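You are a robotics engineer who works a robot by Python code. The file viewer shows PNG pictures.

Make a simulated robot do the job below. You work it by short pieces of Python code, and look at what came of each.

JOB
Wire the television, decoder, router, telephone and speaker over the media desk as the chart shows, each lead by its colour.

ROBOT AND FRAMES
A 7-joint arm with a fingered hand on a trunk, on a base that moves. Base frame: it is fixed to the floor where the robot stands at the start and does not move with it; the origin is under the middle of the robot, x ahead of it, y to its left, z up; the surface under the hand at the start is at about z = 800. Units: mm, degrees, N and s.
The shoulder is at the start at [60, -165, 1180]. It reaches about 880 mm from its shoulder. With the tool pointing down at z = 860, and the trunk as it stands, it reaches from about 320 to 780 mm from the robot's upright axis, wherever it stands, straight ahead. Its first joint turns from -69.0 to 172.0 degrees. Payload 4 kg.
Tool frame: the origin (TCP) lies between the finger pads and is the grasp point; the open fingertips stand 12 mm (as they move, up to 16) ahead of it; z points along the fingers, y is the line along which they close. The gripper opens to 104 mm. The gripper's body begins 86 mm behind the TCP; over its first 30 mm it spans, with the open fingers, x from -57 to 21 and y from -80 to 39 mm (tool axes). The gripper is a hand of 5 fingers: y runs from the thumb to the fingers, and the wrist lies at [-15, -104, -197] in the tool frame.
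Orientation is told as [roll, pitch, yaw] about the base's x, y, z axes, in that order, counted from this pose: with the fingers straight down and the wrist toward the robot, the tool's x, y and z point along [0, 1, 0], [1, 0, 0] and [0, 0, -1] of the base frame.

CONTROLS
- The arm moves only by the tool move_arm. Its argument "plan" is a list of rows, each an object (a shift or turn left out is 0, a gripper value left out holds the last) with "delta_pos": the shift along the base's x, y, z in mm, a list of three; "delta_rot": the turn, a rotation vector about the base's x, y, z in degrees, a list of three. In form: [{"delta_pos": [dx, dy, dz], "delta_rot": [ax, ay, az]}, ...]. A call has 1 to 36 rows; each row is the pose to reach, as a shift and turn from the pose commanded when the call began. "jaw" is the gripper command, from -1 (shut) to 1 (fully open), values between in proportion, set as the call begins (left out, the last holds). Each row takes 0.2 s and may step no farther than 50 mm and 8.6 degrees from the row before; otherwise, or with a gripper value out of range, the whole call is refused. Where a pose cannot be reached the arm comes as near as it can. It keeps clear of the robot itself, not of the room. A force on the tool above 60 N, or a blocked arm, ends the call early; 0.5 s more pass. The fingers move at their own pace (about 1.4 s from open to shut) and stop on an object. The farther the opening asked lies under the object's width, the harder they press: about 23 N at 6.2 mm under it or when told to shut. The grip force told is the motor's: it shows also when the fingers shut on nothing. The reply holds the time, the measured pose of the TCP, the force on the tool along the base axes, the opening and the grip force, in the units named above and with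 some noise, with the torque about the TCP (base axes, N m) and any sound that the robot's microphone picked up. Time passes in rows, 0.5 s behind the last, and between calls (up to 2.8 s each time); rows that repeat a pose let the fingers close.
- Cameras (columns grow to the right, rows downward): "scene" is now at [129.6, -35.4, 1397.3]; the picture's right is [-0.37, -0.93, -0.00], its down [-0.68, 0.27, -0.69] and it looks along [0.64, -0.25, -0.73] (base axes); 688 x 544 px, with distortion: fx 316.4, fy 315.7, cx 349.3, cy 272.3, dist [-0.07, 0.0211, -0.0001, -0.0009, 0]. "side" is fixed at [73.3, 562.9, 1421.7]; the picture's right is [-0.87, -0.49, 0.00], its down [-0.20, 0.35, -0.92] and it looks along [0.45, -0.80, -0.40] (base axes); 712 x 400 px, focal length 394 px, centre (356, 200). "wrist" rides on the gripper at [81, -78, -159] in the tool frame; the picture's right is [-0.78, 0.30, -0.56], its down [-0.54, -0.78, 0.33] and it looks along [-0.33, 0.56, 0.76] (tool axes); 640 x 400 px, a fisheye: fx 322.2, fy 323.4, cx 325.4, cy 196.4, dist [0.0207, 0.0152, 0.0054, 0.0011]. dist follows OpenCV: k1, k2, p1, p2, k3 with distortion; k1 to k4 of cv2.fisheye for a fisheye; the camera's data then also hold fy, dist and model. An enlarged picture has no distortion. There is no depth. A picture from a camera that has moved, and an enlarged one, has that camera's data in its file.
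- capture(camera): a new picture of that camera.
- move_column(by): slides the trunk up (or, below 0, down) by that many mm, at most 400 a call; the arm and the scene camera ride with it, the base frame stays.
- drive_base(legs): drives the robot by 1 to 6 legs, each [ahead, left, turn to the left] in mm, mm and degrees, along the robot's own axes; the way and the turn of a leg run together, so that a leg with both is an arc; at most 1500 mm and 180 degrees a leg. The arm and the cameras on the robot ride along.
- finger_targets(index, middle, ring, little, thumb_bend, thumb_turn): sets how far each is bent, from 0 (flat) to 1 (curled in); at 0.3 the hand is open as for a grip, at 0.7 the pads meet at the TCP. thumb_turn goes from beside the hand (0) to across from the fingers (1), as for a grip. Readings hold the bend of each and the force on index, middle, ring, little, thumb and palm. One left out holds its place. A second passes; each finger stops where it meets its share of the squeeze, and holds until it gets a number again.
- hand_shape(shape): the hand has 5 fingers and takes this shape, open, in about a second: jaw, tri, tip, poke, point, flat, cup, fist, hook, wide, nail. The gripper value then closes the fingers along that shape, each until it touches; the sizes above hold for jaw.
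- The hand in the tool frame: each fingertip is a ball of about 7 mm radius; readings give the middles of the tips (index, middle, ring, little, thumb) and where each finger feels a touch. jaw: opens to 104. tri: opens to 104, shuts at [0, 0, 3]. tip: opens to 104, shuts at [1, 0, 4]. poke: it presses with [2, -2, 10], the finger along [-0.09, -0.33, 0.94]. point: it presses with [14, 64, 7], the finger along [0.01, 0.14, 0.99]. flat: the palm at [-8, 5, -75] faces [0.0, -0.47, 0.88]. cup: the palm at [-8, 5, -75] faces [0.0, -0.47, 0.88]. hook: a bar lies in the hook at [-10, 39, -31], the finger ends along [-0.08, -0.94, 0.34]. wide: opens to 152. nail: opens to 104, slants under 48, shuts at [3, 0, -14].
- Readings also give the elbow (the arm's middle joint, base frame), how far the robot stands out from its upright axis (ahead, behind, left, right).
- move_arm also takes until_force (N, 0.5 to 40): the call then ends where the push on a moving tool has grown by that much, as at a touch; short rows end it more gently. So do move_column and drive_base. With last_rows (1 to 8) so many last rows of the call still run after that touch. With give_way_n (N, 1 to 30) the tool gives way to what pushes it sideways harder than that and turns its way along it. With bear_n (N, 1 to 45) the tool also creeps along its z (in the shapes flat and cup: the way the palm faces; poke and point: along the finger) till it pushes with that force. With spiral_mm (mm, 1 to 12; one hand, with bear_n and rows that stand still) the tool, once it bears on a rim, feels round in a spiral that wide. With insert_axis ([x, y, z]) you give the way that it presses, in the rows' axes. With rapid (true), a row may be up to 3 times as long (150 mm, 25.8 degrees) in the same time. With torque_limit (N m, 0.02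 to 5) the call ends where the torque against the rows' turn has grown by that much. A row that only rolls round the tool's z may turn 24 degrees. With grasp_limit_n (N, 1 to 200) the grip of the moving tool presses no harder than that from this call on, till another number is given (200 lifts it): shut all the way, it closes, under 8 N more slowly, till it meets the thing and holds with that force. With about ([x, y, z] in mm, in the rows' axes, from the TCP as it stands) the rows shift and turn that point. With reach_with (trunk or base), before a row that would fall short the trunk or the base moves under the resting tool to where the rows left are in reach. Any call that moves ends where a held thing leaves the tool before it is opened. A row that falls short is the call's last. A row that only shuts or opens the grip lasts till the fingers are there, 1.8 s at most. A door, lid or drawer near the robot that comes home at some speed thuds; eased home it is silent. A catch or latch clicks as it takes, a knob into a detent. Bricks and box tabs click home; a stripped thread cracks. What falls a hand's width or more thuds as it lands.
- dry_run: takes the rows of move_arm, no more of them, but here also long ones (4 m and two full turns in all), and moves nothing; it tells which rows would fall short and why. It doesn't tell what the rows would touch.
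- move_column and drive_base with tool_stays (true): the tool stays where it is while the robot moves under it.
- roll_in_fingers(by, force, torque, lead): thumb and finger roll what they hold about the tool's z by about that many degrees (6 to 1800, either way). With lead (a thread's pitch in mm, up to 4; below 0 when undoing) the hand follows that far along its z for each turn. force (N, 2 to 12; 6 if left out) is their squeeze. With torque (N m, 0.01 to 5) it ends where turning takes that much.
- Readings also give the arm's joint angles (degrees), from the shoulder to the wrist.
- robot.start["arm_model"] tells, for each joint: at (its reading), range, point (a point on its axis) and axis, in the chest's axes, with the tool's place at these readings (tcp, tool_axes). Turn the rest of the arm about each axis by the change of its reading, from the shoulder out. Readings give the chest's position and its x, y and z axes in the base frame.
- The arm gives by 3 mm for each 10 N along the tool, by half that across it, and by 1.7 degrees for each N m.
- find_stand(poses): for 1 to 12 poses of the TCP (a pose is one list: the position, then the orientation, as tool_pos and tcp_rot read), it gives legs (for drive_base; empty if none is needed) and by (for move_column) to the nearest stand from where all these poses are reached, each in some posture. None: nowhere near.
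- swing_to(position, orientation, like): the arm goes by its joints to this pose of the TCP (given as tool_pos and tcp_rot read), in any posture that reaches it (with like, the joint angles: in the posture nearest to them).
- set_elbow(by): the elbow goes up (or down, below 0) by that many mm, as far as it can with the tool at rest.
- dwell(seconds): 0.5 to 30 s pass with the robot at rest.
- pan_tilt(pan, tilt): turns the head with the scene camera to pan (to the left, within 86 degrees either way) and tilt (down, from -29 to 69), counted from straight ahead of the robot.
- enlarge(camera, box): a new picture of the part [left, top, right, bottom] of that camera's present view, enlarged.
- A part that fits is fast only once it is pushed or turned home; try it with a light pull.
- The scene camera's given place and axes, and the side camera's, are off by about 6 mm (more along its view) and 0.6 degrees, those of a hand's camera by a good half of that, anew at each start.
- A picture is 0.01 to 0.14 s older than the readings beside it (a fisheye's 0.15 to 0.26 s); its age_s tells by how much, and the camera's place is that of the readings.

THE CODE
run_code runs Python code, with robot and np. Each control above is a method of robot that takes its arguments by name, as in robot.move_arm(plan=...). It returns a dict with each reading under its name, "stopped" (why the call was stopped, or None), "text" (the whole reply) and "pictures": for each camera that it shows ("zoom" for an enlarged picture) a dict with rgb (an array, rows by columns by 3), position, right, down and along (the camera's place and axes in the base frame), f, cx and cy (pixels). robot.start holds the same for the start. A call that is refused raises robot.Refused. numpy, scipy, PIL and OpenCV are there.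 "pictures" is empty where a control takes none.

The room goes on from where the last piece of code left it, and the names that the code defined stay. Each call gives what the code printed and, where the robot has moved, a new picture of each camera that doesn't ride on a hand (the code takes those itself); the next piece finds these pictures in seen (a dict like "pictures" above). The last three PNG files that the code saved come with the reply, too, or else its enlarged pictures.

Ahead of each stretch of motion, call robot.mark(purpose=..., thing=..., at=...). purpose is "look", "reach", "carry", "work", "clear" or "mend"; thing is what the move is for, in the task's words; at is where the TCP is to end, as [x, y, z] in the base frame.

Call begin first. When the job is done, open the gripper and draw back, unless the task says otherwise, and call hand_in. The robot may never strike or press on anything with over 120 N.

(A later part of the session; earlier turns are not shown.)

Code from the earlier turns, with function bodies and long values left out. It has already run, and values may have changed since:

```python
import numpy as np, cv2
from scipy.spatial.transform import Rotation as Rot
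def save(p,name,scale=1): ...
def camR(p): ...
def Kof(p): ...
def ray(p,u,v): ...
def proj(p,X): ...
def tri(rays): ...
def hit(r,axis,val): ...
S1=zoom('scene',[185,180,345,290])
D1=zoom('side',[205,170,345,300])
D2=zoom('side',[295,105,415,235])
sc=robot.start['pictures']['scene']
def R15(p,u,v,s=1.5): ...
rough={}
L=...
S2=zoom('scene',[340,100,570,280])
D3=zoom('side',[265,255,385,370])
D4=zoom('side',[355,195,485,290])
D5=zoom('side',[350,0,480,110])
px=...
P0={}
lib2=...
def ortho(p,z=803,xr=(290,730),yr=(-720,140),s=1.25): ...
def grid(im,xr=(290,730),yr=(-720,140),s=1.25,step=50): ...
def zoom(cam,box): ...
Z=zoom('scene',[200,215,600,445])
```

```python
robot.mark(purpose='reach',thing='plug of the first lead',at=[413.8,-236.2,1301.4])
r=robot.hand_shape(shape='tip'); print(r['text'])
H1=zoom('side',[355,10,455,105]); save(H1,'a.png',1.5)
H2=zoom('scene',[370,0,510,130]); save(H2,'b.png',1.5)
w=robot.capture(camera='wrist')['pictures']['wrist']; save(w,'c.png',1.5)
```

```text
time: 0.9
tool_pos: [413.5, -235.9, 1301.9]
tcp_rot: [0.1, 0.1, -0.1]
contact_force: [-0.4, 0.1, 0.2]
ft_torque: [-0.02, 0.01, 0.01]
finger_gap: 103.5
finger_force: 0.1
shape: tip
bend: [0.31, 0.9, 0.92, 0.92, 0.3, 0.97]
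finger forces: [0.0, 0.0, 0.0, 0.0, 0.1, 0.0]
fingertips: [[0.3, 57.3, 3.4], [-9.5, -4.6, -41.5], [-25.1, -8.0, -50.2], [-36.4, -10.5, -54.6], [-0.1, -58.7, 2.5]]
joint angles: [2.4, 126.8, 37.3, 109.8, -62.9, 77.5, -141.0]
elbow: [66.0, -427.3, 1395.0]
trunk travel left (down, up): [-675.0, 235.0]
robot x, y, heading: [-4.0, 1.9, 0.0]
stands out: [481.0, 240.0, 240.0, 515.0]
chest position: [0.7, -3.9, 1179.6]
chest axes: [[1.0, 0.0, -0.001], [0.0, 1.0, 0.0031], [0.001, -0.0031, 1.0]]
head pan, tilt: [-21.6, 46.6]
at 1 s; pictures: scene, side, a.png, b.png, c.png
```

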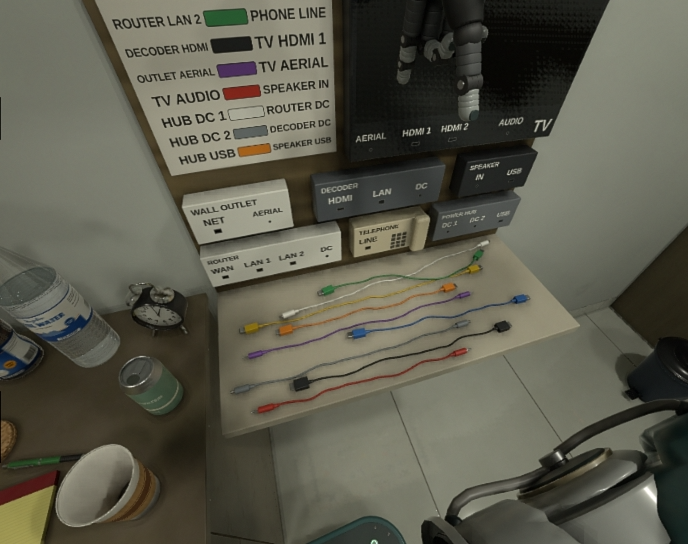

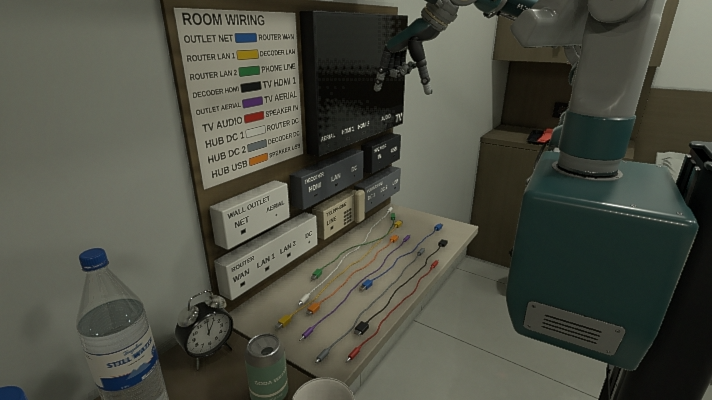

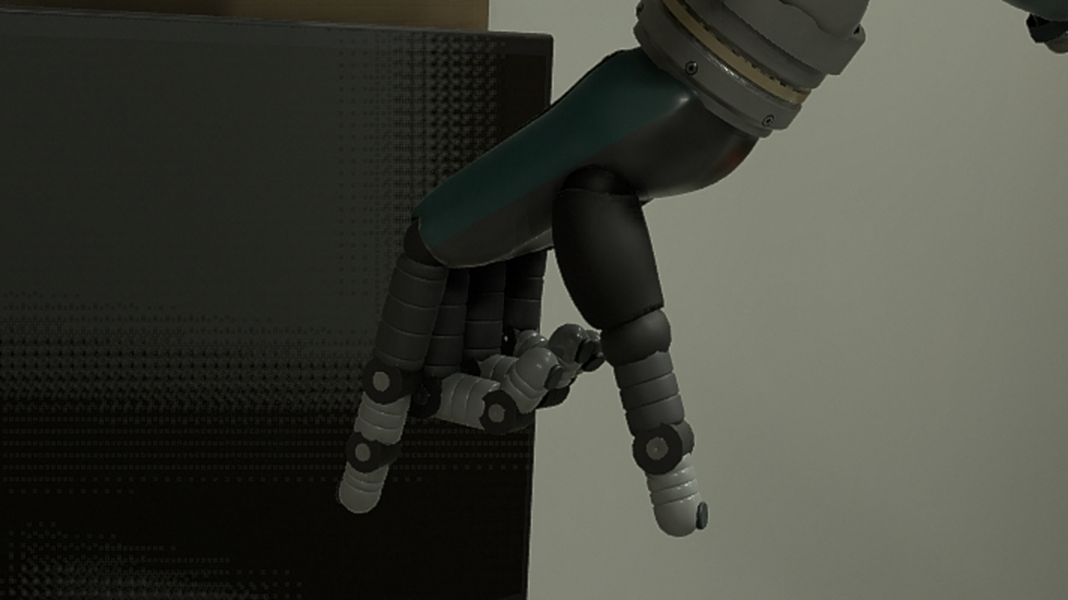

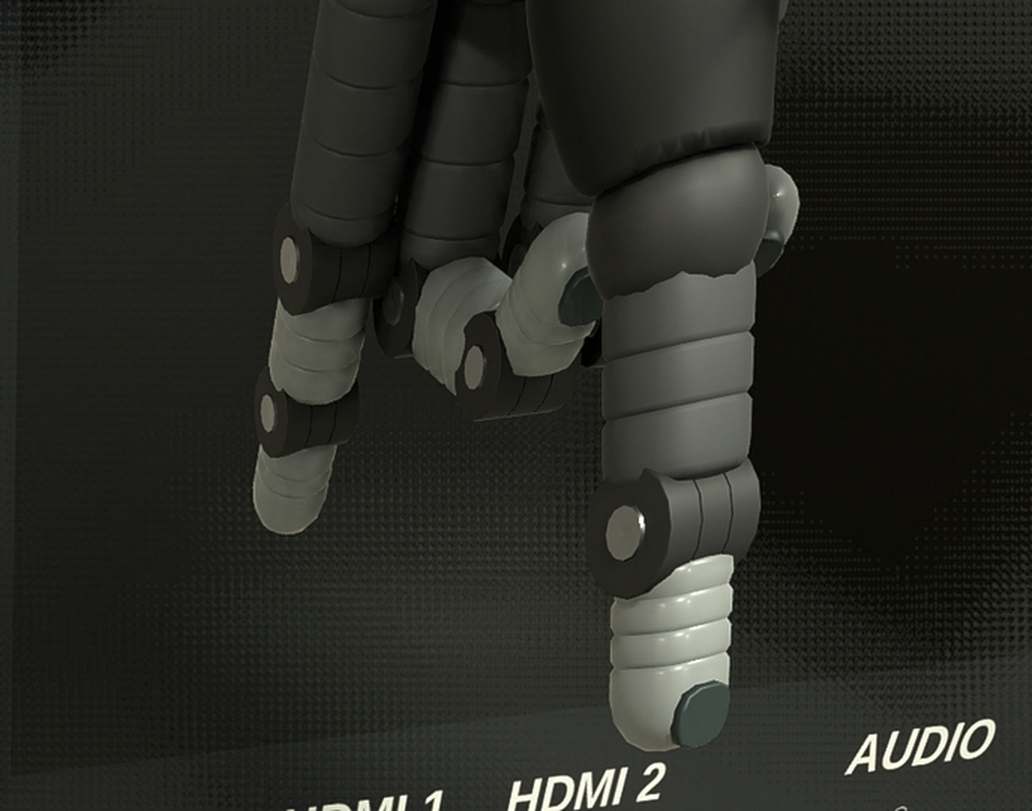

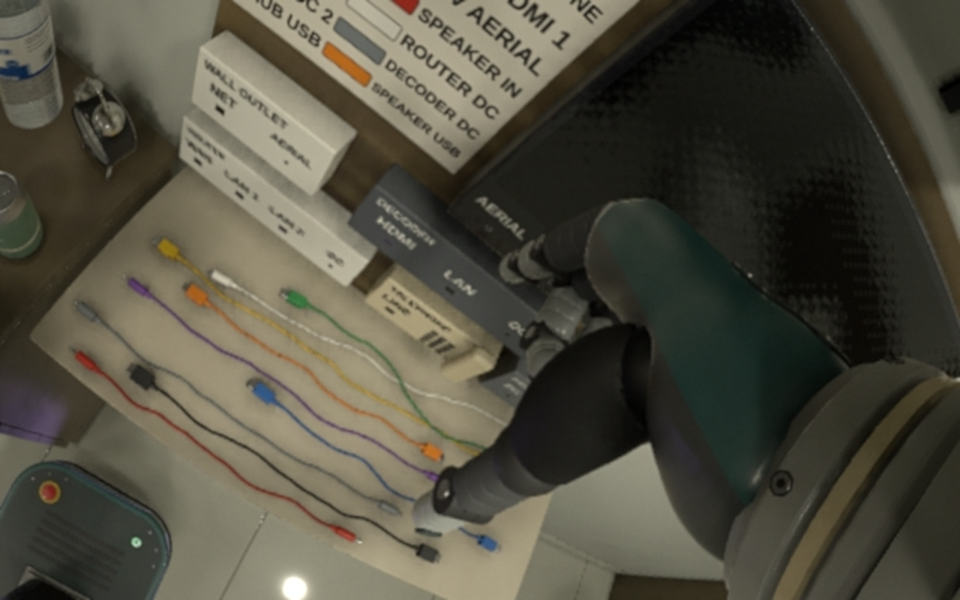

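```python
import time,os; print(os.cpu_count())
lib3=r'''
AM=robot.start['arm_model']
Q0=np.array(AM['at']); PT=np.array(AM['point']); AX=np.array(AM['axis']); AX/=np.linalg.norm(AX,axis=1)[:,None]; RG=np.array(AM['range'])
TC0=np.array(AM['tcp']); TA0=np.array(AM['tool_axes']).T
R0=np.array([[0,1,0],[1,0,0],[0,0,-1.]]).T
def rpy2R(o): return Rot.from_euler('xyz',o,degrees=True).as_matrix()@R0
def R2rpy(R): return Rot.from_matrix(R@R0.T).as_euler('xyz',degrees=True)
def rv(v): return Rot.from_rotvec(np.array(v,float),degrees=True).as_matrix()
def lg(R): return Rot.from_matrix(R).as_rotvec(degrees=True)
def _rod(a,t):
    K=np.array([[0,-a[2],a[1]],[a[2],0,-a[0]],[-a[1],a[0],0]]); return np.eye(3)+np.sin(t)*K+(1-np.cos(t))*K@K
def fk(q):
    R=np.eye(3); t=np.zeros(3); ps=[]; ax=[]
    for i in range(7):
        ps.append(R@PT[i]+t); ax.append(R@AX[i])
        Ri=_rod(AX[i],np.radians(q[i]-Q0[i])); t=t+R@(PT[i]-Ri@PT[i]); R=R@Ri
    return R@TC0+t,R@TA0,np.array(ps),np.array(ax)
def ik(p,R,q,it=60,mid=0.0):
    q=np.array(q,float); c=RG.mean(1); h=(RG[:,1]-RG[:,0])/2
    for k in range(it):
        pp,RR,ps,ax=fk(q)
        e=np.r_[(p-pp)/200,np.radians(lg(R@RR.T))]
        J=np.vstack([np.cross(ax,pp-ps).T/200,ax.T])
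        Ji=J.T@np.linalg.inv(J@J.T+1e-3*np.eye(6))
        dq=Ji@e
        if mid and k<it-8:
            u=(q-c)/h; dq+=(np.eye(7)-Ji@J)@(-mid*u**5)
        m=np.abs(dq).max()
        if m>0.3: dq*=0.3/m
        q=np.clip(q+np.degrees(dq),RG[:,0],RG[:,1])
        if not mid and np.linalg.norm(e)<1e-4: break
    pp,RR,ps,ax=fk(q)
    return q,np.linalg.norm(p-pp)+3*np.linalg.norm(lg(R@RR.T)),ps
def toolR(d,t,mode,roll=0):
    # d: plug direction; t: tilt; mode A: plug along +x tool, B: along -x tool; roll about d
    d=np.array(d,float); d/=np.linalg.norm(d); up=np.array([0,0,1.]); up=up-d*(up@d); up/=np.linalg.norm(up)
    up=rv(d*roll)@up; t=np.radians(t)
    z=d*np.sin(t)-up*np.cos(t); x=d*np.cos(t)+up*np.sin(t)
    if mode=='B': x=-x
    return np.array([x,np.cross(z,x),z]).T
def dirv(a): return np.array([np.cos(np.radians(a)),np.sin(np.radians(a)),0])
def tochest(p,R,st):
    Rz=rv([0,0,st[2]]); return Rz.T@(np.array(p)-np.array([st[0],st[1],st[3]])),Rz.T@R
'''
open('lib3.py','w').write(lib3); exec(lib3)
print(TA0.round(3)); print(rpy2R([0.1,0.1,-0.1]).round(3))
rng=np.random.default_rng(0)
def sols(p,R,st,n=10):
    pc,Rc=tochest(p,R,st); out=[]
    for k in range(n):
        q=Q0 if k==0 else rng.uniform(RG[:,0],RG[:,1])*0.8
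        q,e,ps=ik(pc,Rc,q,it=50,mid=0.3)
        if e<1.5:
            m=np.minimum(q-RG[:,0],RG[:,1]-q).min()
            if not any(np.abs(q-o[0]).max()<25 for o in out): out.append((q,m,ps[3]))
    return sorted(out,key=lambda o:-o[1])
st=(0,0,0,1180)
dW=dirv(-5.2)
t0=time.time()
for n,p,R in [('graspA',P0['yellowL'],toolR(dirv(88),40,'A')),('graspB',P0['yellowR'],toolR(dirv(-92),45,'B'))]+[(s+m,rough[s]-14*dW,toolR(dW,42,m)) for s in ['WAN','LINE','HUSB','TAUD'] for m in 'AB']:
    print(n)
    for q,m,el in sols(p,R,st)[:3]: print('   ',q.round(0),round(m),el.round(0))
print(time.time()-t0)
```

```text
2
[[ 0.001  1.     0.002]
 [ 1.    -0.001 -0.005]
 [-0.005  0.002 -1.   ]]
[[ 0.002  1.    -0.002]
 [ 1.    -0.002  0.002]
 [ 0.002 -0.002 -1.   ]]
graspA
    [  33.   31.  -51.   96. -144.   43. -114.] 20 [ 232. -326. -242.]
graspB
    [ 49.  71. -77.  87.  13. -53.  40.] 57 [ 158. -478.  -78.]
    [ 12.  25.  17.  87.  -6. -57. -26.] 48 [ 140. -314. -293.]
    [ 42.  -9.  67.  87. 162.  45.  92.] 2 [ 291. -128. -246.]
WANA
    [  40.  -20.  -34.   65.  -47. -104.  134.] 3 [ 276.  -36. -230.]
WANB
    [ 69.  30. -83.  92.  48. -37. -26.] 52 [ 344. -314. -106.]
    [  44.   19.  -45.   92. -139.   56.  128.] 25 [ 295. -257. -226.]
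    [  98.   23. -125.   92. -150.   18. -156.] 14 [ 376. -281.   35.]
LINEA
    [ 22.   3.  -2. 101. -38. -88. 101.] 26 [ 204. -177. -307.]
    [  91.   45. -118.  101. -144.   89.   -0.] 20 [ 312. -390.   -3.]
    [ 22.  -7.   6. 101. 134.  81. -87.] 16 [ 205. -121. -304.]
LINEB
    [ 28.  52. -21.  91.  86. -55. -93.] 53 [ 174. -427. -179.]
    [ 55.  67. -65.  91. -71.  34.  83.] 53 [ 185. -468.  -78.]
    [  24.   45.  -10.   91. -101.   63.   86.] 52 [ 178. -399. -213.]
HUSBA
    [ 19.  56.  -3.  73.  15. -58. 107.] 57 [ 140. -444. -172.]
    [ 46.  75. -59.  73.  29. -49. 133.] 39 [ 141. -486.  -64.]
    [ 67.   6.  87.  73. -36. -42.  16.] 29 [ 369. -216. -128.]
HUSBB
TAUDA
    [ 67.   8.  45.  89. -41. -81.  41.] 31 [ 374. -222. -114.]
    [ 106.   78.  -93.   89. -135.   78.  -59.] 29 [ 146. -490.   25.]
    [  71.    4.   50.   89.  135.   78. -143.] 27 [ 383. -203.  -96.]
TAUDB
    [101.  64. -76.  29. -56.  91.  52.] 24 [ 223. -457.   37.]
    [  87.   58.  -29.   28.   89. -100. -126.] 15 [ 246. -446.    9.]
    [-53. 126.   9.  28.  16.  85.  35.] 13 [ 230. -435.  108.]
5.20788049697876
at 1 s; pictures: none, as the robot has not moved
```

```python
lib4=r'''
UP=np.array([0,0,1.])
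def patch(p,C,eu,ev,hw,hh,s):
    us=(np.arange(int(2*hw*s)+1)/s-hw); vs=(np.arange(int(2*hh*s)+1)/s-hh)
    U,V=np.meshgrid(us,vs); pts=C+U.reshape(-1,1)*eu+V.reshape(-1,1)*ev
    uv=proj(p,pts).astype(np.float32).reshape(U.shape+(2,))
    return cv2.remap(np.ascontiguousarray(p['rgb']).astype(np.uint8),uv[...,0],uv[...,1],cv2.INTER_CUBIC)
def zoom_at(cam,p,X,half_mm):
    uv=proj(p,X)[0]; dist=np.linalg.norm(np.array(X)-p['position']); h=max(half_mm*p['f']/dist,12)
    H,W=p['rgb'].shape[:2]
    b=[max(0,uv[0]-h),max(0,uv[1]-h),min(W,uv[0]+h),min(H,uv[1]+h)]
    return zoom(cam,b)
def tile(ims,cols,labels=None):
    h=max(i.shape[0] for i in ims); w=max(i.shape[1] for i in ims); rows=(len(ims)+cols-1)//cols
    o=np.zeros((rows*(h+2),cols*(w+2),3),np.uint8)
    for k,i in enumerate(ims):
        i=np.ascontiguousarray(i).copy()
        if labels: cv2.putText(i,labels[k],(2,12),0,0.42,(255,255,0),1)
        o[(k//cols)*(h+2):(k//cols)*(h+2)+i.shape[0],(k%cols)*(w+2):(k%cols)*(w+2)+i.shape[1]]=i
    return o
'''
open('lib4.py','w').write(lib4); exec(lib4)
sc=robot.capture(camera='scene')['pictures']['scene']; sd=robot.capture(camera='side')['pictures']['side']
eR=np.cross(dW,UP)
ZS={};ZD={}
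for n,X in rough.items():
    ZS[n]=zoom_at('scene',sc,X,50); ZD[n]=zoom_at('side',sd,X,60)
print(ZS['NET']['f'],ZD['NET']['f'],ZS['HUSB']['f'],ZD['HUSB']['f'])
save(tile([patch(ZS[n],rough[n],eR,-UP,16,12,6) for n in rough],5,list(rough)),'a.png')
save(tile([patch(ZD[n],rough[n],eR,-UP,16,12,6) for n in rough],5,list(rough)),'b.png')
```

```text
3412.8 2970.9 4713.7 4631.2
at 1 s; pictures: a.png, b.png
```

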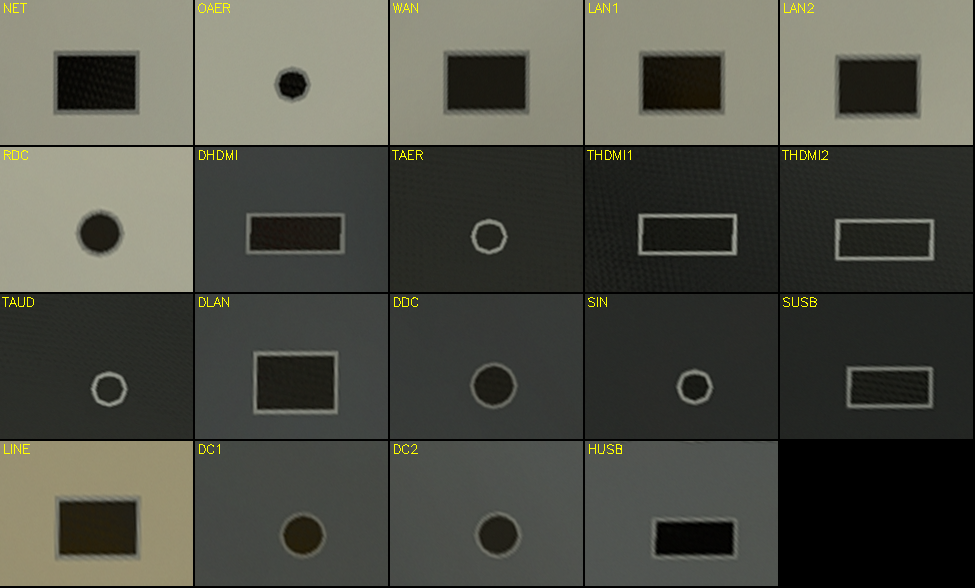

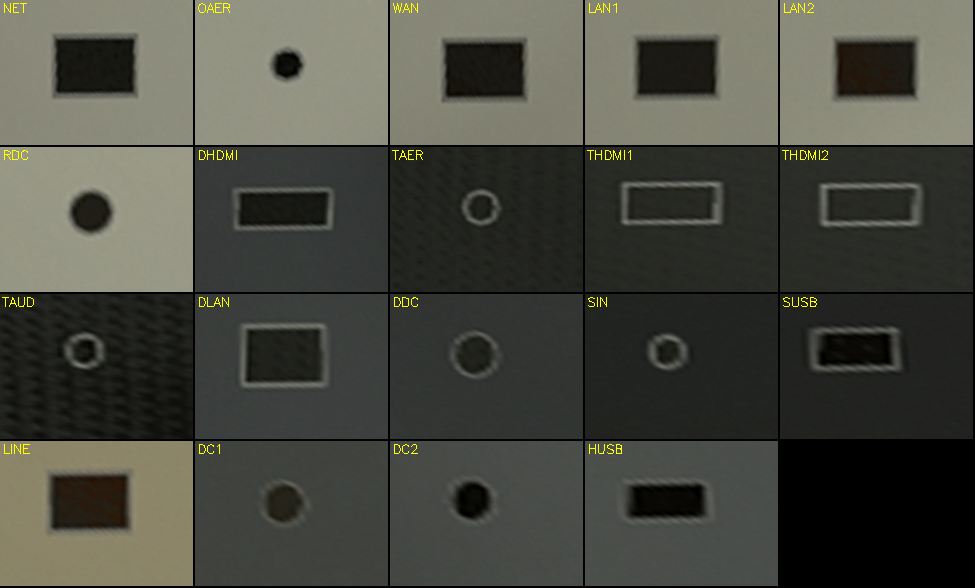

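```python
lib5=r'''
import pickle
from scipy.optimize import least_squares
STYPE=dict(NET='rj',WAN='rj',LAN1='rj',LAN2='rj',DLAN='rj',LINE='rj',OAER='jack',TAER='jack',TAUD='jack',SIN='jack',RDC='dc',DDC='dc',DC1='dc',DC2='dc',DHDMI='hdmi',THDMI1='hdmi',THDMI2='hdmi',SUSB='usb',HUSB='usb')
SHOLE=dict(rj=(12.9,9.2),hdmi=(15.1,5.6),usb=(13.1,5.6),dc=(6.6,),jack=(4.6,))
def sdf(t,U,V):
    h=SHOLE[t]
    if len(h)==1: return np.hypot(U,V)-h[0]/2
    return np.maximum(np.abs(U)-h[0]/2,np.abs(V)-h[1]/2)
def find_socket(z,n,X,rng_=8,s=6):
    t=STYPE[n]; h=SHOLE[t]; tw=h[0]/2+2.5; th=h[-1]/2+2.5
    tw=round(tw*s)/s; th=round(th*s)/s
    im=patch(z,X,eR,-UP,tw+rng_,th+rng_,s); g=im.astype(np.float32).mean(2)
    U,V=np.meshgrid(np.arange(int(round(2*tw*s))+1)/s-tw,np.arange(int(round(2*th*s))+1)/s-th)
    d=sdf(t,U,V); b=0.18
    hole=1/(1+np.exp(np.clip(d/b,-30,30))); rim=1/(1+np.exp(np.clip((d-0.65)/b,-30,30)))-hole
    B=np.stack([hole.ravel(),rim.ravel()],1); B-=B.mean(0); Q,_=np.linalg.qr(B)
    one=np.ones(U.shape,np.float32); N=one.size
    g=g-g.mean()
    s1=cv2.matchTemplate(g,one,cv2.TM_CCORR); s2=cv2.matchTemplate(g*g,one,cv2.TM_CCORR); var=s2-s1*s1/N+N*2.0
    e=sum(cv2.matchTemplate(g,Q[:,k].reshape(U.shape).astype(np.float32),cv2.TM_CCORR)**2 for k in range(2))
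    sc_=e/var; j,i=np.unravel_index(sc_.argmax(),sc_.shape)
    if not(0<i<sc_.shape[1]-1 and 0<j<sc_.shape[0]-1): return None,0,im
    def pk(a,b,c): return 0.5*(a-c)/(a-2*b+c)
    du=(i+pk(*sc_[j,i-1:i+2]))/s-rng_; dv=(j+pk(*sc_[j-1:j+2,i]))/s-rng_
    Y=X+du*eR-dv*UP
    im=np.ascontiguousarray(im); cv2.drawMarker(im,(int(round((du+tw+rng_)*s)),int(round((dv+th+rng_)*s))),(255,0,0),cv2.MARKER_CROSS,8,1)
    return Y,float(sc_[j,i]),im
CAL={c:np.zeros(7) for c in ('scene','side','wrist')}
def corr(p,cam,c=None):
    if c is None: c=CAL[cam]
    q=dict(p.get('nom',p)); q['nom']=p.get('nom',p); R=camR(q); q['position']=np.array(q['position'],float)+R@c[:3]; R=R@rv(c[3:6])
    q['right'],q['down'],q['along']=R.T; q['f']=q['f']*(1+c[6])
    if 'fy' in q: q['fy']=q['fy']*(1+c[6])
    q['cam']=cam
    return q
def cap(cam): return corr(robot.capture(camera=cam)['pictures'][cam],cam)
def zat(p,X,half):
    return corr(zoom_at(p['cam'],p,X,half),p['cam'])
def inview(p,X,m=12):
    c=(np.array(X)-p['position'])@camR(p)
    if c[2]<0.35*np.linalg.norm(c): return False
    u,v=proj(p,X)[0]; H,W=p['rgb'].shape[:2]; return m<u<W-m and m<v<H-m
def sight(p,names,view,thr=0.8,rng_=8,add=True):
    ims=[];lab=[];out={}
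    for n in names:
        X=SOCK[n]
        if not inview(p,X): continue
        z=zat(p,X,40); Y,s_,im=find_socket(z,n,X,rng_); ims.append(im); lab.append('%s %.2f'%(n,s_))
        if Y is not None and s_>thr:
            uv=proj(z,Y)[0]; nm=z['nom']; out[n]=Y
            if add: OBS.append(dict(cam=p['cam'],view=view,n=n,pos=np.array(nm['position'],float),R=camR(nm),xy=np.array([(uv[0]-nm['cx'])/nm['f'],(uv[1]-nm['cy'])/nm.get('fy',nm['f'])])))
    return out,(tile(ims,6,lab) if ims else None)
'''
open('lib5.py','w').write(lib5); exec(lib5)
OBS=[]; SOCK={n:X.copy() for n,X in rough.items()}
for cam,f in zip(['scene','side','wrist'],'abc'):
    p=cap(cam); o,im=sight(p,list(SOCK),cam+'0',thr=0.6); save(im,f+'.png'); print(cam,len(o))
```

```text
scene 19
side 19
wrist 11
at 1 s; pictures: a.png, b.png, c.png
```

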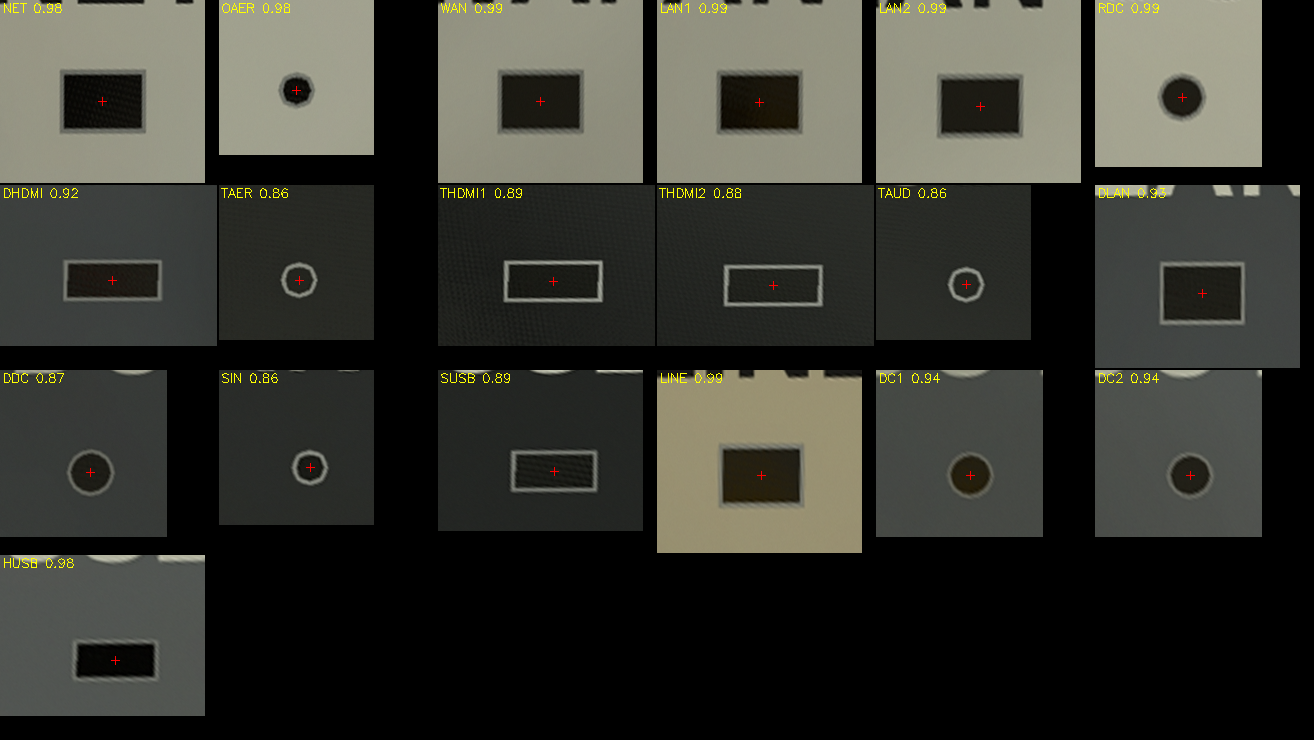

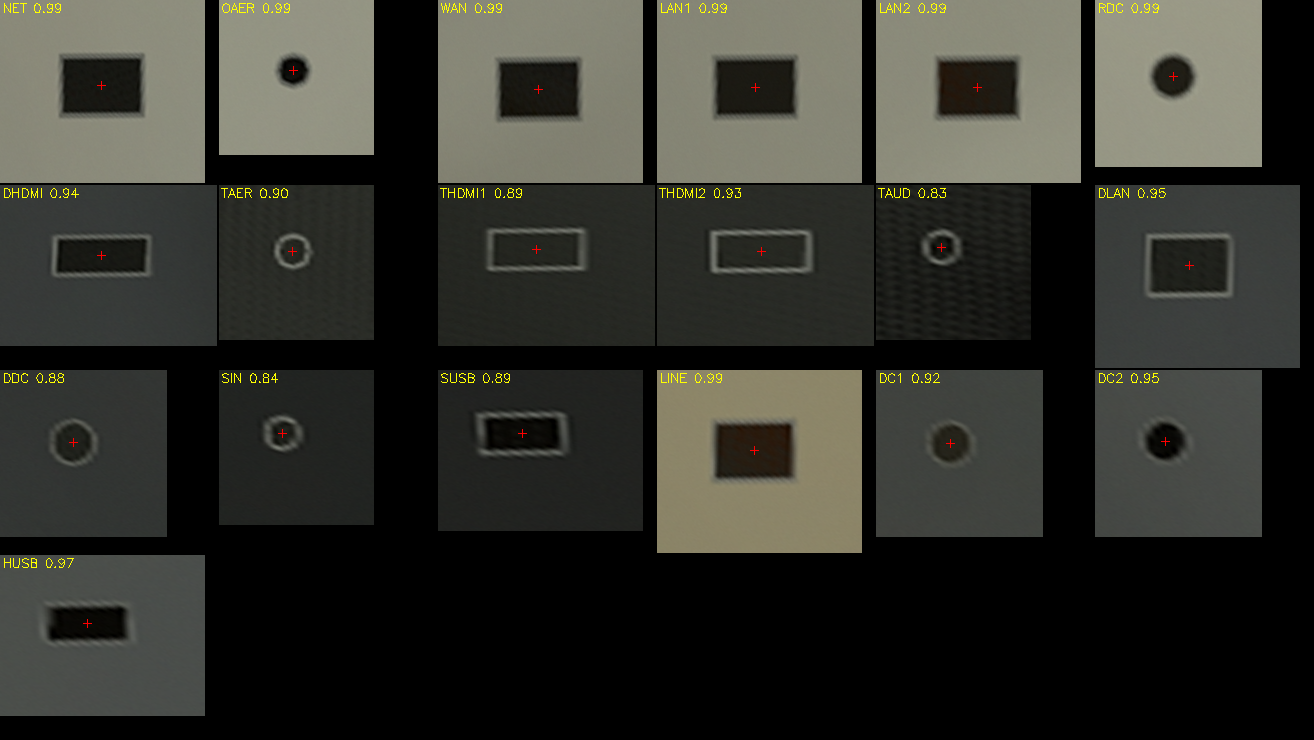

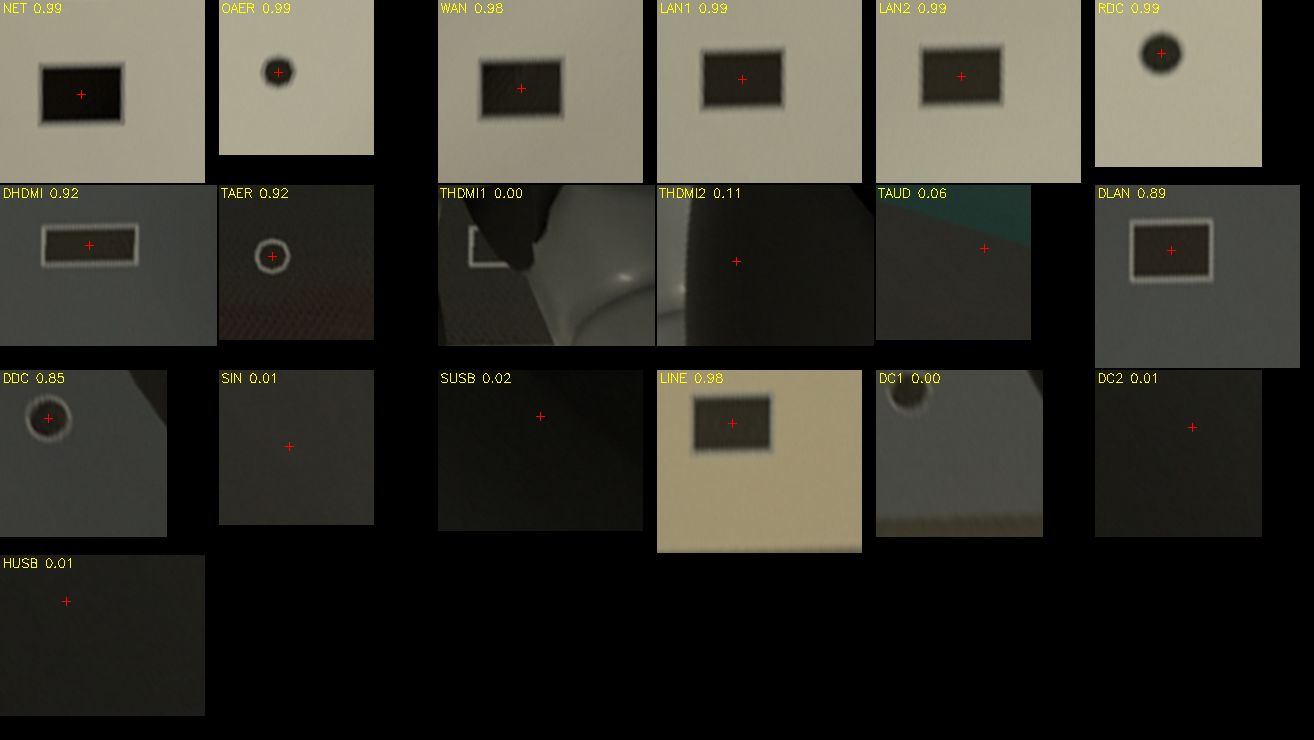

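```python
lib6=r'''
CAMS=['scene','side','wrist']
def bundle(verbose=True,vs=(0.15,0.03),fsig=0.002):
    global dW,eR,WALL
    names=list(STYPE); views=sorted({o['view'] for o in OBS}); 
    ci=np.array([CAMS.index(o['cam']) for o in OBS]); ni=np.array([names.index(o['n']) for o in OBS]); vi=np.array([views.index(o['view']) for o in OBS])
    pos=np.array([o['pos'] for o in OBS]); Rn=np.array([o['R'] for o in OBS]); xy=np.array([o['xy'] for o in OBS])
    rows=np.array([0 if SOCK[n][2]<950 else 1 if SOCK[n][2]<1080 else 2 for n in names])
    vcam=[next(o['cam'] for o in OBS if o['view']==v) for v in views]
    vw=np.array([[1/vs[0]]*3+[1/vs[1]]*3 if c!='side' else [1e3]*6 for c in vcam])
    x0=np.r_[np.concatenate([CAL[c] for c in CAMS]),np.concatenate([SOCK[n] for n in names]),np.degrees(np.arctan2(dW[1],dW[0])),np.mean([SOCK[n]@dW for n in names]),[np.mean([SOCK[n][2] for n,r in zip(names,rows) if r==k]) for k in range(3)],np.zeros(6*len(views))]
    def un(x): return x[:21].reshape(3,7),x[21:78].reshape(-1,3),x[78],x[79],x[80:83],x[83:].reshape(-1,6)
    def obsres(x):
        C,X,a,d,zr,V=un(x); c=C[ci].copy(); c[:,:6]+=V[vi]
        l=np.einsum('nij,ni->nj',Rn,X[ni]-pos)-c[:,:3]
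        l=Rot.from_rotvec(c[:,3:6],degrees=True).inv().apply(l)
        e=l[:,:2]/l[:,2:]*(1+c[:,6:])-xy; dist=np.linalg.norm(l,axis=1)
        return e*(l[:,2]**2/dist)[:,None],dist
    def res(x):
        C,X,a,d,zr,V=un(x); e,dist=obsres(x)
        e=e/(0.05+dist*0.00012)[:,None]; e=e/(1+(e/3)**2)**0.25
        pr=C/np.array([[4,4,6,.45,.45,.45,fsig],[4,4,6,.45,.45,.45,fsig],[2,2,3,.25,.25,.25,fsig]])
        return np.r_[e.ravel(),pr.ravel(),(X@dirv(a)-d)/0.1,(X[:,2]-zr[rows])/0.1,(V*vw).ravel()]
    s=least_squares(res,x0,x_scale='jac'); C,X,a,d,zr,V=un(s.x)
    for k,c in enumerate(CAMS): CAL[c]=C[k].copy()
    for k,n in enumerate(names): SOCK[n]=X[k].copy()
    dW=dirv(a); eR=np.cross(dW,UP); WALL=d
    e,_=obsres(s.x); cov=np.linalg.inv(s.jac.T@s.jac); sd_=np.sqrt(np.diag(cov))
    if verbose:
        for k,c in enumerate(CAMS): print(c,C[k].round(3),'+-',sd_[7*k:7*k+6].round(2))
        print('yaw %.2f wall %.2f rows'%(a,d),zr.round(2),'+-',sd_[78:81].round(2),'WAN',X[names.index('WAN')].round(1),sd_[21+3*names.index('WAN'):24+3*names.index('WAN')].round(2))
        for k,v in enumerate(views): print('  ',v,int((vi==k).sum()),'rms %.2f'%np.sqrt((e[vi==k]**2).mean()),V[k].round(2))
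    pickle.dump((OBS,CAL,SOCK,dW,WALL),open('state.pkl','wb'))
'''
open('lib6.py','w').write(lib6); exec(lib6)
bundle()
for n in SOCK: print(n,SOCK[n].round(1),round(SOCK[n]@eR,2),round(SOCK[n]@dW,2))
for k in range(4):
    r=robot.capture(camera='wrist'); p=r['pictures']['wrist']; print(p['position'],p['along'],r.get('tool_pos'),r.get('tcp_rot'))
print(r['text'])
for k in range(3):
    p=robot.capture(camera='scene')['pictures']['scene']; print(p['position'],p['along'])
```

```text
scene [ 0.51  -0.327 -0.165  0.036 -0.118 -0.377 -0.   ] +- [1.8  2.03 2.64 0.15 0.14 0.13]
side [ 4.890e-01  2.332e+00  2.228e+00 -7.800e-02 -1.460e-01 -8.800e-02
  1.000e-03] +- [2.66 2.69 4.91 0.08 0.16 0.1 ]
wrist [ 0.198 -0.378 -0.97  -0.309  0.125 -0.024 -0.   ] +- [1.86 1.71 2.47 0.13 0.09 0.14]
yaw -4.53 wall 653.50 rows [ 890.39 1015.08 1134.81] +- [0.18 3.41 4.9 ] WAN [659.4  48.7 890.4] [3.44 2.36 4.9 ]
   scene0 19 rms 0.02 [ 0. -0. -0.  0. -0. -0.]
   side0 19 rms 0.03 [ 0.  0.  0. -0. -0. -0.]
   wrist0 11 rms 0.01 [ 0. -0. -0. -0.  0. -0.]
NET [ 657.8   28.8 1015.1] -80.63 653.51
OAER [ 649.9  -70.7 1015.1] 19.16 653.49
WAN [659.4  48.7 890.4] -100.6 653.5
LAN1 [653.5 -25.9 890.4] -25.78 653.51
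LAN2 [ 647.6 -100.5  890.4] 49.07 653.5
RDC [ 641.3 -180.   890.4] 128.88 653.53
DHDMI [ 638.5 -214.9 1015.1] 163.85 653.5
TAER [ 633.8 -274.6 1134.8] 223.74 653.5
THDMI1 [ 626.7 -364.1 1134.8] 313.51 653.5
THDMI2 [ 620.4 -443.6 1134.8] 393.24 653.5
TAUD [ 610.2 -572.8 1134.8] 522.91 653.51
DLAN [ 631.5 -304.4 1015.1] 253.66 653.51
DDC [ 624.4 -393.9 1015.1] 343.44 653.51
SIN [ 612.9 -538.1 1015.1] 488.08 653.49
SUSB [ 605.5 -632.6 1015.1] 582.81 653.5
LINE [ 633.4 -279.5  890.4] 228.68 653.49
DC1 [ 616.5 -493.3  890.4] 443.13 653.51
DC2 [ 610.2 -572.9  890.4] 522.92 653.5
HUSB [ 603.9 -652.4  890.4] 602.75 653.5
[ 335.  -153.6 1459.8] [ 0.5552 -0.3335 -0.7619] None None
[ 335.  -153.6 1459.8] [ 0.5552 -0.3335 -0.7619] None None
[ 335.  -153.6 1459.8] [ 0.5552 -0.3335 -0.7619] None None
[ 335.  -153.6 1459.8] [ 0.5552 -0.3335 -0.7619] None None
taken
[ 129.5  -35.4 1397.3] [ 0.6375 -0.2506 -0.7285]
[ 129.5  -35.4 1397.3] [ 0.6375 -0.2506 -0.7285]
[ 129.5  -35.4 1397.3] [ 0.6375 -0.2506 -0.7285]
at 1 s; pictures: none, as the robot has not moved
```

```python
lib7=r'''
from scipy.spatial import ConvexHull
from scipy.ndimage import map_coordinates
PTYPE=dict(green='rj',yellow='rj',blue='rj',black='hdmi',orange='usb',white='dc',grey='dc',purple='jack',red='jack')
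# L,W,H body; nl,nw,nh nose; chamfer len, chamfer in
DIM=dict(rj=np.array([28,16,14,12,11.9,8.2,1.5,1.2]),hdmi=np.array([28,22,12,8,14,4.6,1.5,1.2]),usb=np.array([28,18,12,9,12,4.6,1.5,1.2]),
         dc=np.array([28,13,13,9,5.6,5.6,1.5,1.2]),jack=np.array([28,11,11,14,3.6,3.6,1.5,1.0]))
ROUND=('dc','jack')
_A=np.linspace(0,2*np.pi,24,endpoint=False)
def _ring(x,r): return np.stack([np.full(24,x),r*np.cos(_A),r*np.sin(_A)],1)
def _rect(x,w,h): return np.array([[x,w/2,h/2],[x,-w/2,h/2],[x,-w/2,-h/2],[x,w/2,-h/2]])
RB=1.2
def parts(t,D=None):
    L,W,H,nl,nw,nh,cl,ci=DIM[t] if D is None else D; r=RB
    if t in ROUND:
        body=np.vstack([_ring(-L/2+r,W/2-r),_ring(L/2-r,W/2-r)]); nose=np.vstack([_ring(L/2,nw/2),_ring(L/2+nl-cl,nw/2),_ring(L/2+nl,nw/2-ci)])
    else:
        body=np.vstack([_rect(-L/2+r,W-2*r,H-2*r),_rect(L/2-r,W-2*r,H-2*r)]); nose=np.vstack([_rect(L/2,nw,nh),_rect(L/2+nl-cl,nw,nh),_rect(L/2+nl,nw-2*ci,nh-2*ci)])
    rel=np.vstack([_ring(-L/2,RELF[0]),_ring(-L/2-RELF[2],RELF[1])])
    return [(body,r),(nose,0.),(rel,0.)]
RELF=[3.6,2.5,10.]
def _hitsconvex(o,P,eq,grow):
    d=P-o; a=eq[:,:3]@o+eq[:,3]-grow; b=d@eq[:,:3].T
    with np.errstate(divide='ignore',invalid='ignore'): t=-a/b
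    t0=np.where(b<0,t,-np.inf).max(1); t1=np.where(b>0,t,np.inf).min(1)
    return (t0<t1)&(t0<1-0.5/np.linalg.norm(d,axis=1))
def _segdist(o,P,a,b):
    out=np.full(len(P),1e9); d=P-o; n=np.linalg.norm(d,axis=1); d=d/n[:,None]
    for s in np.linspace(0,1,max(2,int(np.linalg.norm(b-a)/2))):
        c=a+(b-a)*s; t=np.clip(d@(c-o),0,n); out=np.minimum(out,np.linalg.norm(o+d*t[:,None]-c,axis=1))
    return out
def outline(z,t,c,R,D=None,occ=(),step=0.8,use=(0,1,2)):
    PS=parts(t,D); o=R.T@(z['position']-c); out=[]; eqs=[ConvexHull(v).equations for v,r in PS]
    for k,(v,r) in enumerate(PS):
        if k not in use: continue
        uv=proj(z,c+v@R.T); h=ConvexHull(uv).vertices; rows=[]
        for i,j in zip(h,np.roll(h,-1)):
            e=uv[j]-uv[i]; le=np.linalg.norm(e); s_=z['f']/((c-z['position'])@z['along'])
            m=le/s_/step
            if m<0.25: continue
            n=np.array([e[1],-e[0]])/le; m=max(1,int(round(m)))
            for a in (np.arange(m)+.5)/m: rows.append([k,i,j,a,n[0],n[1],r])
        rows=np.array(rows); P=v[rows[:,1].astype(int)]*(1-rows[:,3:4])+v[rows[:,2].astype(int)]*rows[:,3:4]
        P=P+r*(rows[:,4:6]@camR(z)[:,:2].T)@R
        ok=np.ones(len(P),bool)
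        for k2,(v2,r2) in enumerate(PS):
            if k2!=k: ok&=~_hitsconvex(o,P,eqs[k2],r2*0.9+(0.3 if k==0 else 0))
        if k==2: ok&=(P[:,0]>-(DIM[t][0])/2-RELF[2]+0.5)
        if k>0: ok&=np.abs(P[:,0])>DIM[t][0]/2+0.3
        for a,b,rad in occ: ok&=_segdist(z['position'],c+P@R.T,a,b)>rad
        out.append(rows[ok])
    return np.vstack(out)
def outpts(z,rows,t,c,R,D=None):
    PS=parts(t,D); off=np.cumsum([0]+[len(v) for v,r in PS]); V=np.vstack([v for v,r in PS]); k=rows[:,0].astype(int)
    P=V[off[k]+rows[:,1].astype(int)]*(1-rows[:,3:4])+V[off[k]+rows[:,2].astype(int)]*rows[:,3:4]
    X=c+P@R.T; s_=z['f']/((X-z['position'])@z['along'])
    return proj(z,X)+rows[:,4:6]*(rows[:,6]*s_)[:,None],s_
def prep(z):
    if 'lab' not in z:
        a=np.ascontiguousarray(z['rgb']).astype(np.float32); a=cv2.GaussianBlur(a,(0,0),0.9); l=np.log(a+12)
        z['lab']=np.stack([l.mean(2),(l[...,0]-l[...,1])*1.5,((l[...,0]+l[...,1])/2-l[...,2])*1.2],2)
    return z['lab']
def edgeprof(z,uv,n,s_,rad,dm=0.1):
    L=prep(z); ts=np.arange(-rad,rad+1e-6,dm); pts=uv[:,None,:]+n[:,None,:]*(ts[None,:,None]*s_[:,None,None]); tg=np.stack([-n[:,1],n[:,0]],1)[:,None,:]*s_[:,None,None]*0.3
    hh=np.maximum(0.2*s_,1.2)[:,None,None]*n[:,None,:]
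    def samp(p): return sum(cv2.remap(L,(p+k*tg)[...,0].astype(np.float32),(p+k*tg)[...,1].astype(np.float32),cv2.INTER_LINEAR,borderMode=cv2.BORDER_REPLICATE) for k in (-1,0,1))/3
    return ts,np.linalg.norm(samp(pts+hh)-samp(pts-hh),axis=2)
def edgefind(z,uv,n,s_,rad):
    ts,g=edgeprof(z,uv,n,s_,rad); pk=np.zeros_like(g,bool); pk[:,1:-1]=(g[:,1:-1]>=g[:,:-2])&(g[:,1:-1]>g[:,2:])
    sc_=np.where(pk,np.sqrt(g)*np.exp(-0.5*(ts/(rad*0.8))**2),0); i=sc_.argmax(1); gi=g[np.arange(len(i)),i]
    w=np.clip((gi-0.03)/0.12,0,1)*(sc_.max(1)>0)
    return uv+n*(ts[i]*s_)[:,None],w
def edgescore(zs,t,c,R,rows_list):
    tot=0
    for z,rows in zip(zs,rows_list):
        uv,s_=outpts(z,rows,t,c,R); ts,g=edgeprof(z,uv,rows[:,4:6],s_,0.3,0.3); tot+=np.minimum(g.max(1),0.3).sum()
    return tot
def fitplug(zs,t,c,R,occ=(),rads=(2.5,1.8,1.2,0.8,0.5,0.5),sig=(5,5,5,10,10,10),dims=None,info=False):
    c0=np.array(c,float); Ri=R.copy(); x=np.zeros(6+(len(dims) if dims else 0)); D0=DIM[t].astype(float); sig=np.array(sig,float)
    if t in ROUND: sig=sig.copy(); sig[3]=0.01
    def un(x):
        D=D0.copy()
        if dims: D[dims]+=x[6:]
        return c0+Ri@x[:3],Ri@rv(x[3:6]),D
    for rad in rads:
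        c,R,D=un(x); data=[]
        for z in zs:
            rows=outline(z,t,c,R,D,occ)
            if len(rows)<3: continue
            uv,s_=outpts(z,rows,t,c,R,D); q,w=edgefind(z,uv,rows[:,4:6],s_,rad); data.append((z,rows,q,w*np.where(rows[:,0]==2,0.5,1)))
        def res(x,raw=False):
            c,R,D=un(x); o=[]
            for z,rows,q,w in data:
                uv,s_=outpts(z,rows,t,c,R,D); e=((uv-q)*rows[:,4:6]).sum(1)/s_
                if raw: o.append((e,w)); continue
                k=rad*0.3; o.append(np.sqrt(w)*np.sign(e)*k*np.sqrt(np.log1p((e/k)**2))/0.35)
            if raw: return o
            return np.r_[np.concatenate(o),x[:6]/sig,x[6:]/3]
        s=least_squares(res,x,max_nfev=8,diff_step=None); x=s.x
    c,R,D=un(x); o=res(x,True); q=[round(float(((np.abs(e)<0.3)*(w>0.2)).mean()),2) for e,w in o]
    sd_=np.sqrt(np.diag(np.linalg.inv(s.jac.T@s.jac)))
    return dict(c=c,R=R,D=D,q=q,sd=sd_[:6],t=t,score=sum(float(((np.abs(e)<0.25)*w).sum()) for e,w in o))
def overlay(z,F,occ=(),half=30,size=330,gain=1.0,C=None):
    rows=outline(z,F['t'],F['c'],F['R'],F.get('D'),occ); uv,s_=outpts(z,rows,F['t'],F['c'],F['R'],F.get('D'))
    C=F['c'] if C is None else C
    u0=proj(z,C)[0]; k=size/(2*half*z['f']/((C-z['position'])@z['along']))
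    M=np.array([[k,0,size/2-k*u0[0]],[0,k,size/2-k*u0[1]]]); a=(255*(np.array(z['rgb'])/255.)**(0.75/gain)).astype(np.uint8)
    im=cv2.warpAffine(np.ascontiguousarray(a),M,(size,size),flags=cv2.INTER_CUBIC)
    for p in uv@M[:,:2].T+M[:,2]: cv2.circle(im,(int(round(p[0]*8)),int(round(p[1]*8))),7,(255,0,255),-1,cv2.LINE_AA,3)
    return im
def flatR(a): return rv([0,0,a])
def ypr(R): return np.array([np.degrees(np.arctan2(R[1,0],R[0,0])),np.degrees(np.arcsin(R[2,0])),np.degrees(np.arcsin(R[2,1]))])
'''
open('lib7.py','w').write(lib7); exec(lib7)
VW={c:cap(c) for c in CAMS}
D3c=corr(D3,'side'); D4c=corr(D4,'side')
sdpx=dict(greenL=(D3c,494,95),whiteL=(D3c,425,228),yellowL=(D3c,323,343),orangeL=(D3c,475,277),purpleL=(D3c,444,405),blueL=(D3c,755,152),greyL=(D3c,524,521),blackL=(D3c,726,381),redL=(D3c,684,514),
 whiteR=(D4c,343,94),greenR=(D4c,364,135),yellowR=(D4c,397,185),orangeR=(D4c,370,276),purpleR=(D4c,452,272),blueR=(D4c,650,203),greyR=(D4c,543,357),blackR=(D4c,679,304),redR=(D4c,628,437))
PL={}; PZ={}; t0=time.time()
for n,(z,u,v) in sdpx.items():
    X,e=tri([R15(z,u,v),ray(VW['scene'],*px[n])]); P0[n]=X
    zs=[zat(VW[c],X,45) for c in CAMS[:2]]
    if n not in ('whiteR','greenR','yellowR','purpleR','blueR'): zs.append(zat(VW['wrist'],X,45))
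    PZ[n]=zs
    a=88 if n[-1]=='L' else -90
    a=dict(greenR=-62,whiteR=-85).get(n,a)
    F=fitplug(zs,PTYPE[n[:-1]],X,flatR(a),sig=(5,5,5,3,3,10),rads=(3,2.5,1.8,1.2,0.8,0.5),dims=[0,1,2,3,4,5]); PL[n]=F
    print(n,X.round(1),F['c'].round(1),ypr(F['R']).round(1),F['D'][:6].round(1),F['q'])
print(time.time()-t0)
ims=[overlay(z,PL[n],size=260) for n in ['greenL','whiteL','orangeL','purpleL','blackL','greyL'] for z in PZ[n]]
save(tile(ims,6),'a.png')
```

```text
greenL [ 606.5 -161.8  813.8] [ 609.8 -165.2  807.5] [96.1 -0.1  0. ] [31.2 15.7 13.6  9.4 12.3  6.9] [0.84, 0.82, 0.81]
whiteL [575.4 -63.1 805.5] [575.6 -60.5 807.2] [94.6  1.  -0.1] [28.2 12.9 13.   7.4  1.4  5.6] [0.94, 0.87, 0.86]
yellowL [564.4  29.3 814.3] [566.5  26.3 807.5] [87.9  0.8  0.6] [30.4 15.8 13.3 13.7 13.1  6.4] [0.77, 0.66, 0.73]
orangeL [538.  -47.7 804.9] [535.7 -44.9 806.5] [86.6  0.2  0.6] [28.  16.9 11.4  8.9 12.2  4.2] [0.99, 0.96, 0.93]
purpleL [502.5  25.5 803.8] [499.3  29.2 806.7] [88.2  1.2 -0. ] [27.9 11.8 11.  15.1  1.2  3.6] [0.98, 0.98, 0.85]
blueL [ 467.1 -185.8  813.4] [ 469.4 -190.8  807.7] [82.4  0.2  0.7] [27.6 15.8 13.4 13.1 12.3  7. ] [0.97, 0.95, 0.85]
greyL [433.1  66.5 808.7] [434.   66.4 806.9] [87.1  0.5  0. ] [28.2 13.1 13.   8.1  5.6  5.6] [0.89, 0.74, 0.79]
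blackL [405.3 -45.  804.9] [404.  -43.3 806.2] [85.9  0.9 -1.1] [27.8 20.2 12.6  9.  14.   4.3] [0.99, 0.91, 0.85]
redL [383.3  28.7 804.6] [381.3  31.2 806.8] [85.8  0.4  0. ] [27.9 11.8 11.  15.5  1.2  3.6] [0.96, 0.96, 0.88]
whiteR [ 611.1 -629.6  810.2] [ 613.8 -635.4  807.1] [-86.2   0.2   0. ] [28.  12.7 13.   8.9  5.2  5.6] [0.9, 0.87]
greenR [ 578.8 -588.   809.6] [ 579.7 -589.1  807.3] [-64.5  -0.3  -0.1] [27.9 15.7 13.6 11.9 11.4  8.6] [0.93, 0.85]
yellowR [ 540.7 -547.6  806.2] [ 539.6 -543.3  807.8] [-92.2  -0.5  -0.9] [27.9 15.5 13.7 12.4 11.8  7.8] [0.93, 0.9]
orangeR [ 512.4 -451.   805.1] [ 510.7 -447.3  806.6] [-93.3  -0.2  -1.5] [27.8 16.6 11.8  9.7  9.   1.1] [0.88, 0.9, 0.79]
purpleR [ 475.6 -465.8  811.3] [ 476.9 -470.6  806.8] [-92.2  -0.2  -0. ] [27.7 11.8 11.  15.8  0.8  3.6] [0.93, 0.9]
blueR [ 412.6 -583.9  812.2] [ 414.4 -589.8  807.8] [-96.9  -1.   -0.7] [28.1 15.6 13.5 10.5  8.7 11.8] [0.89, 0.81]
greyR [ 405.5 -411.   811. ] [ 407.5 -415.   807. ] [-93.3   0.2   0. ] [27.7 13.  13.  11.2  1.5  5.6] [0.81, 0.82, 0.79]
blackR [ 368.5 -501.5  804.7] [ 367.3 -496.8  806.7] [-94.2  -0.5  -0.2] [27.7 20.7 11.6  9.2 14.1  3.8] [0.99, 0.86, 0.73]
redR [ 350.5 -372.3  806.5] [ 349.4 -370.6  806.8] [-94.5  -0.1  -0. ] [27.6 11.7 11.  13.8  1.1  3.6] [1.0, 0.92, 0.86]
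73.62477374076843
at 1 s; pictures: a.png
```

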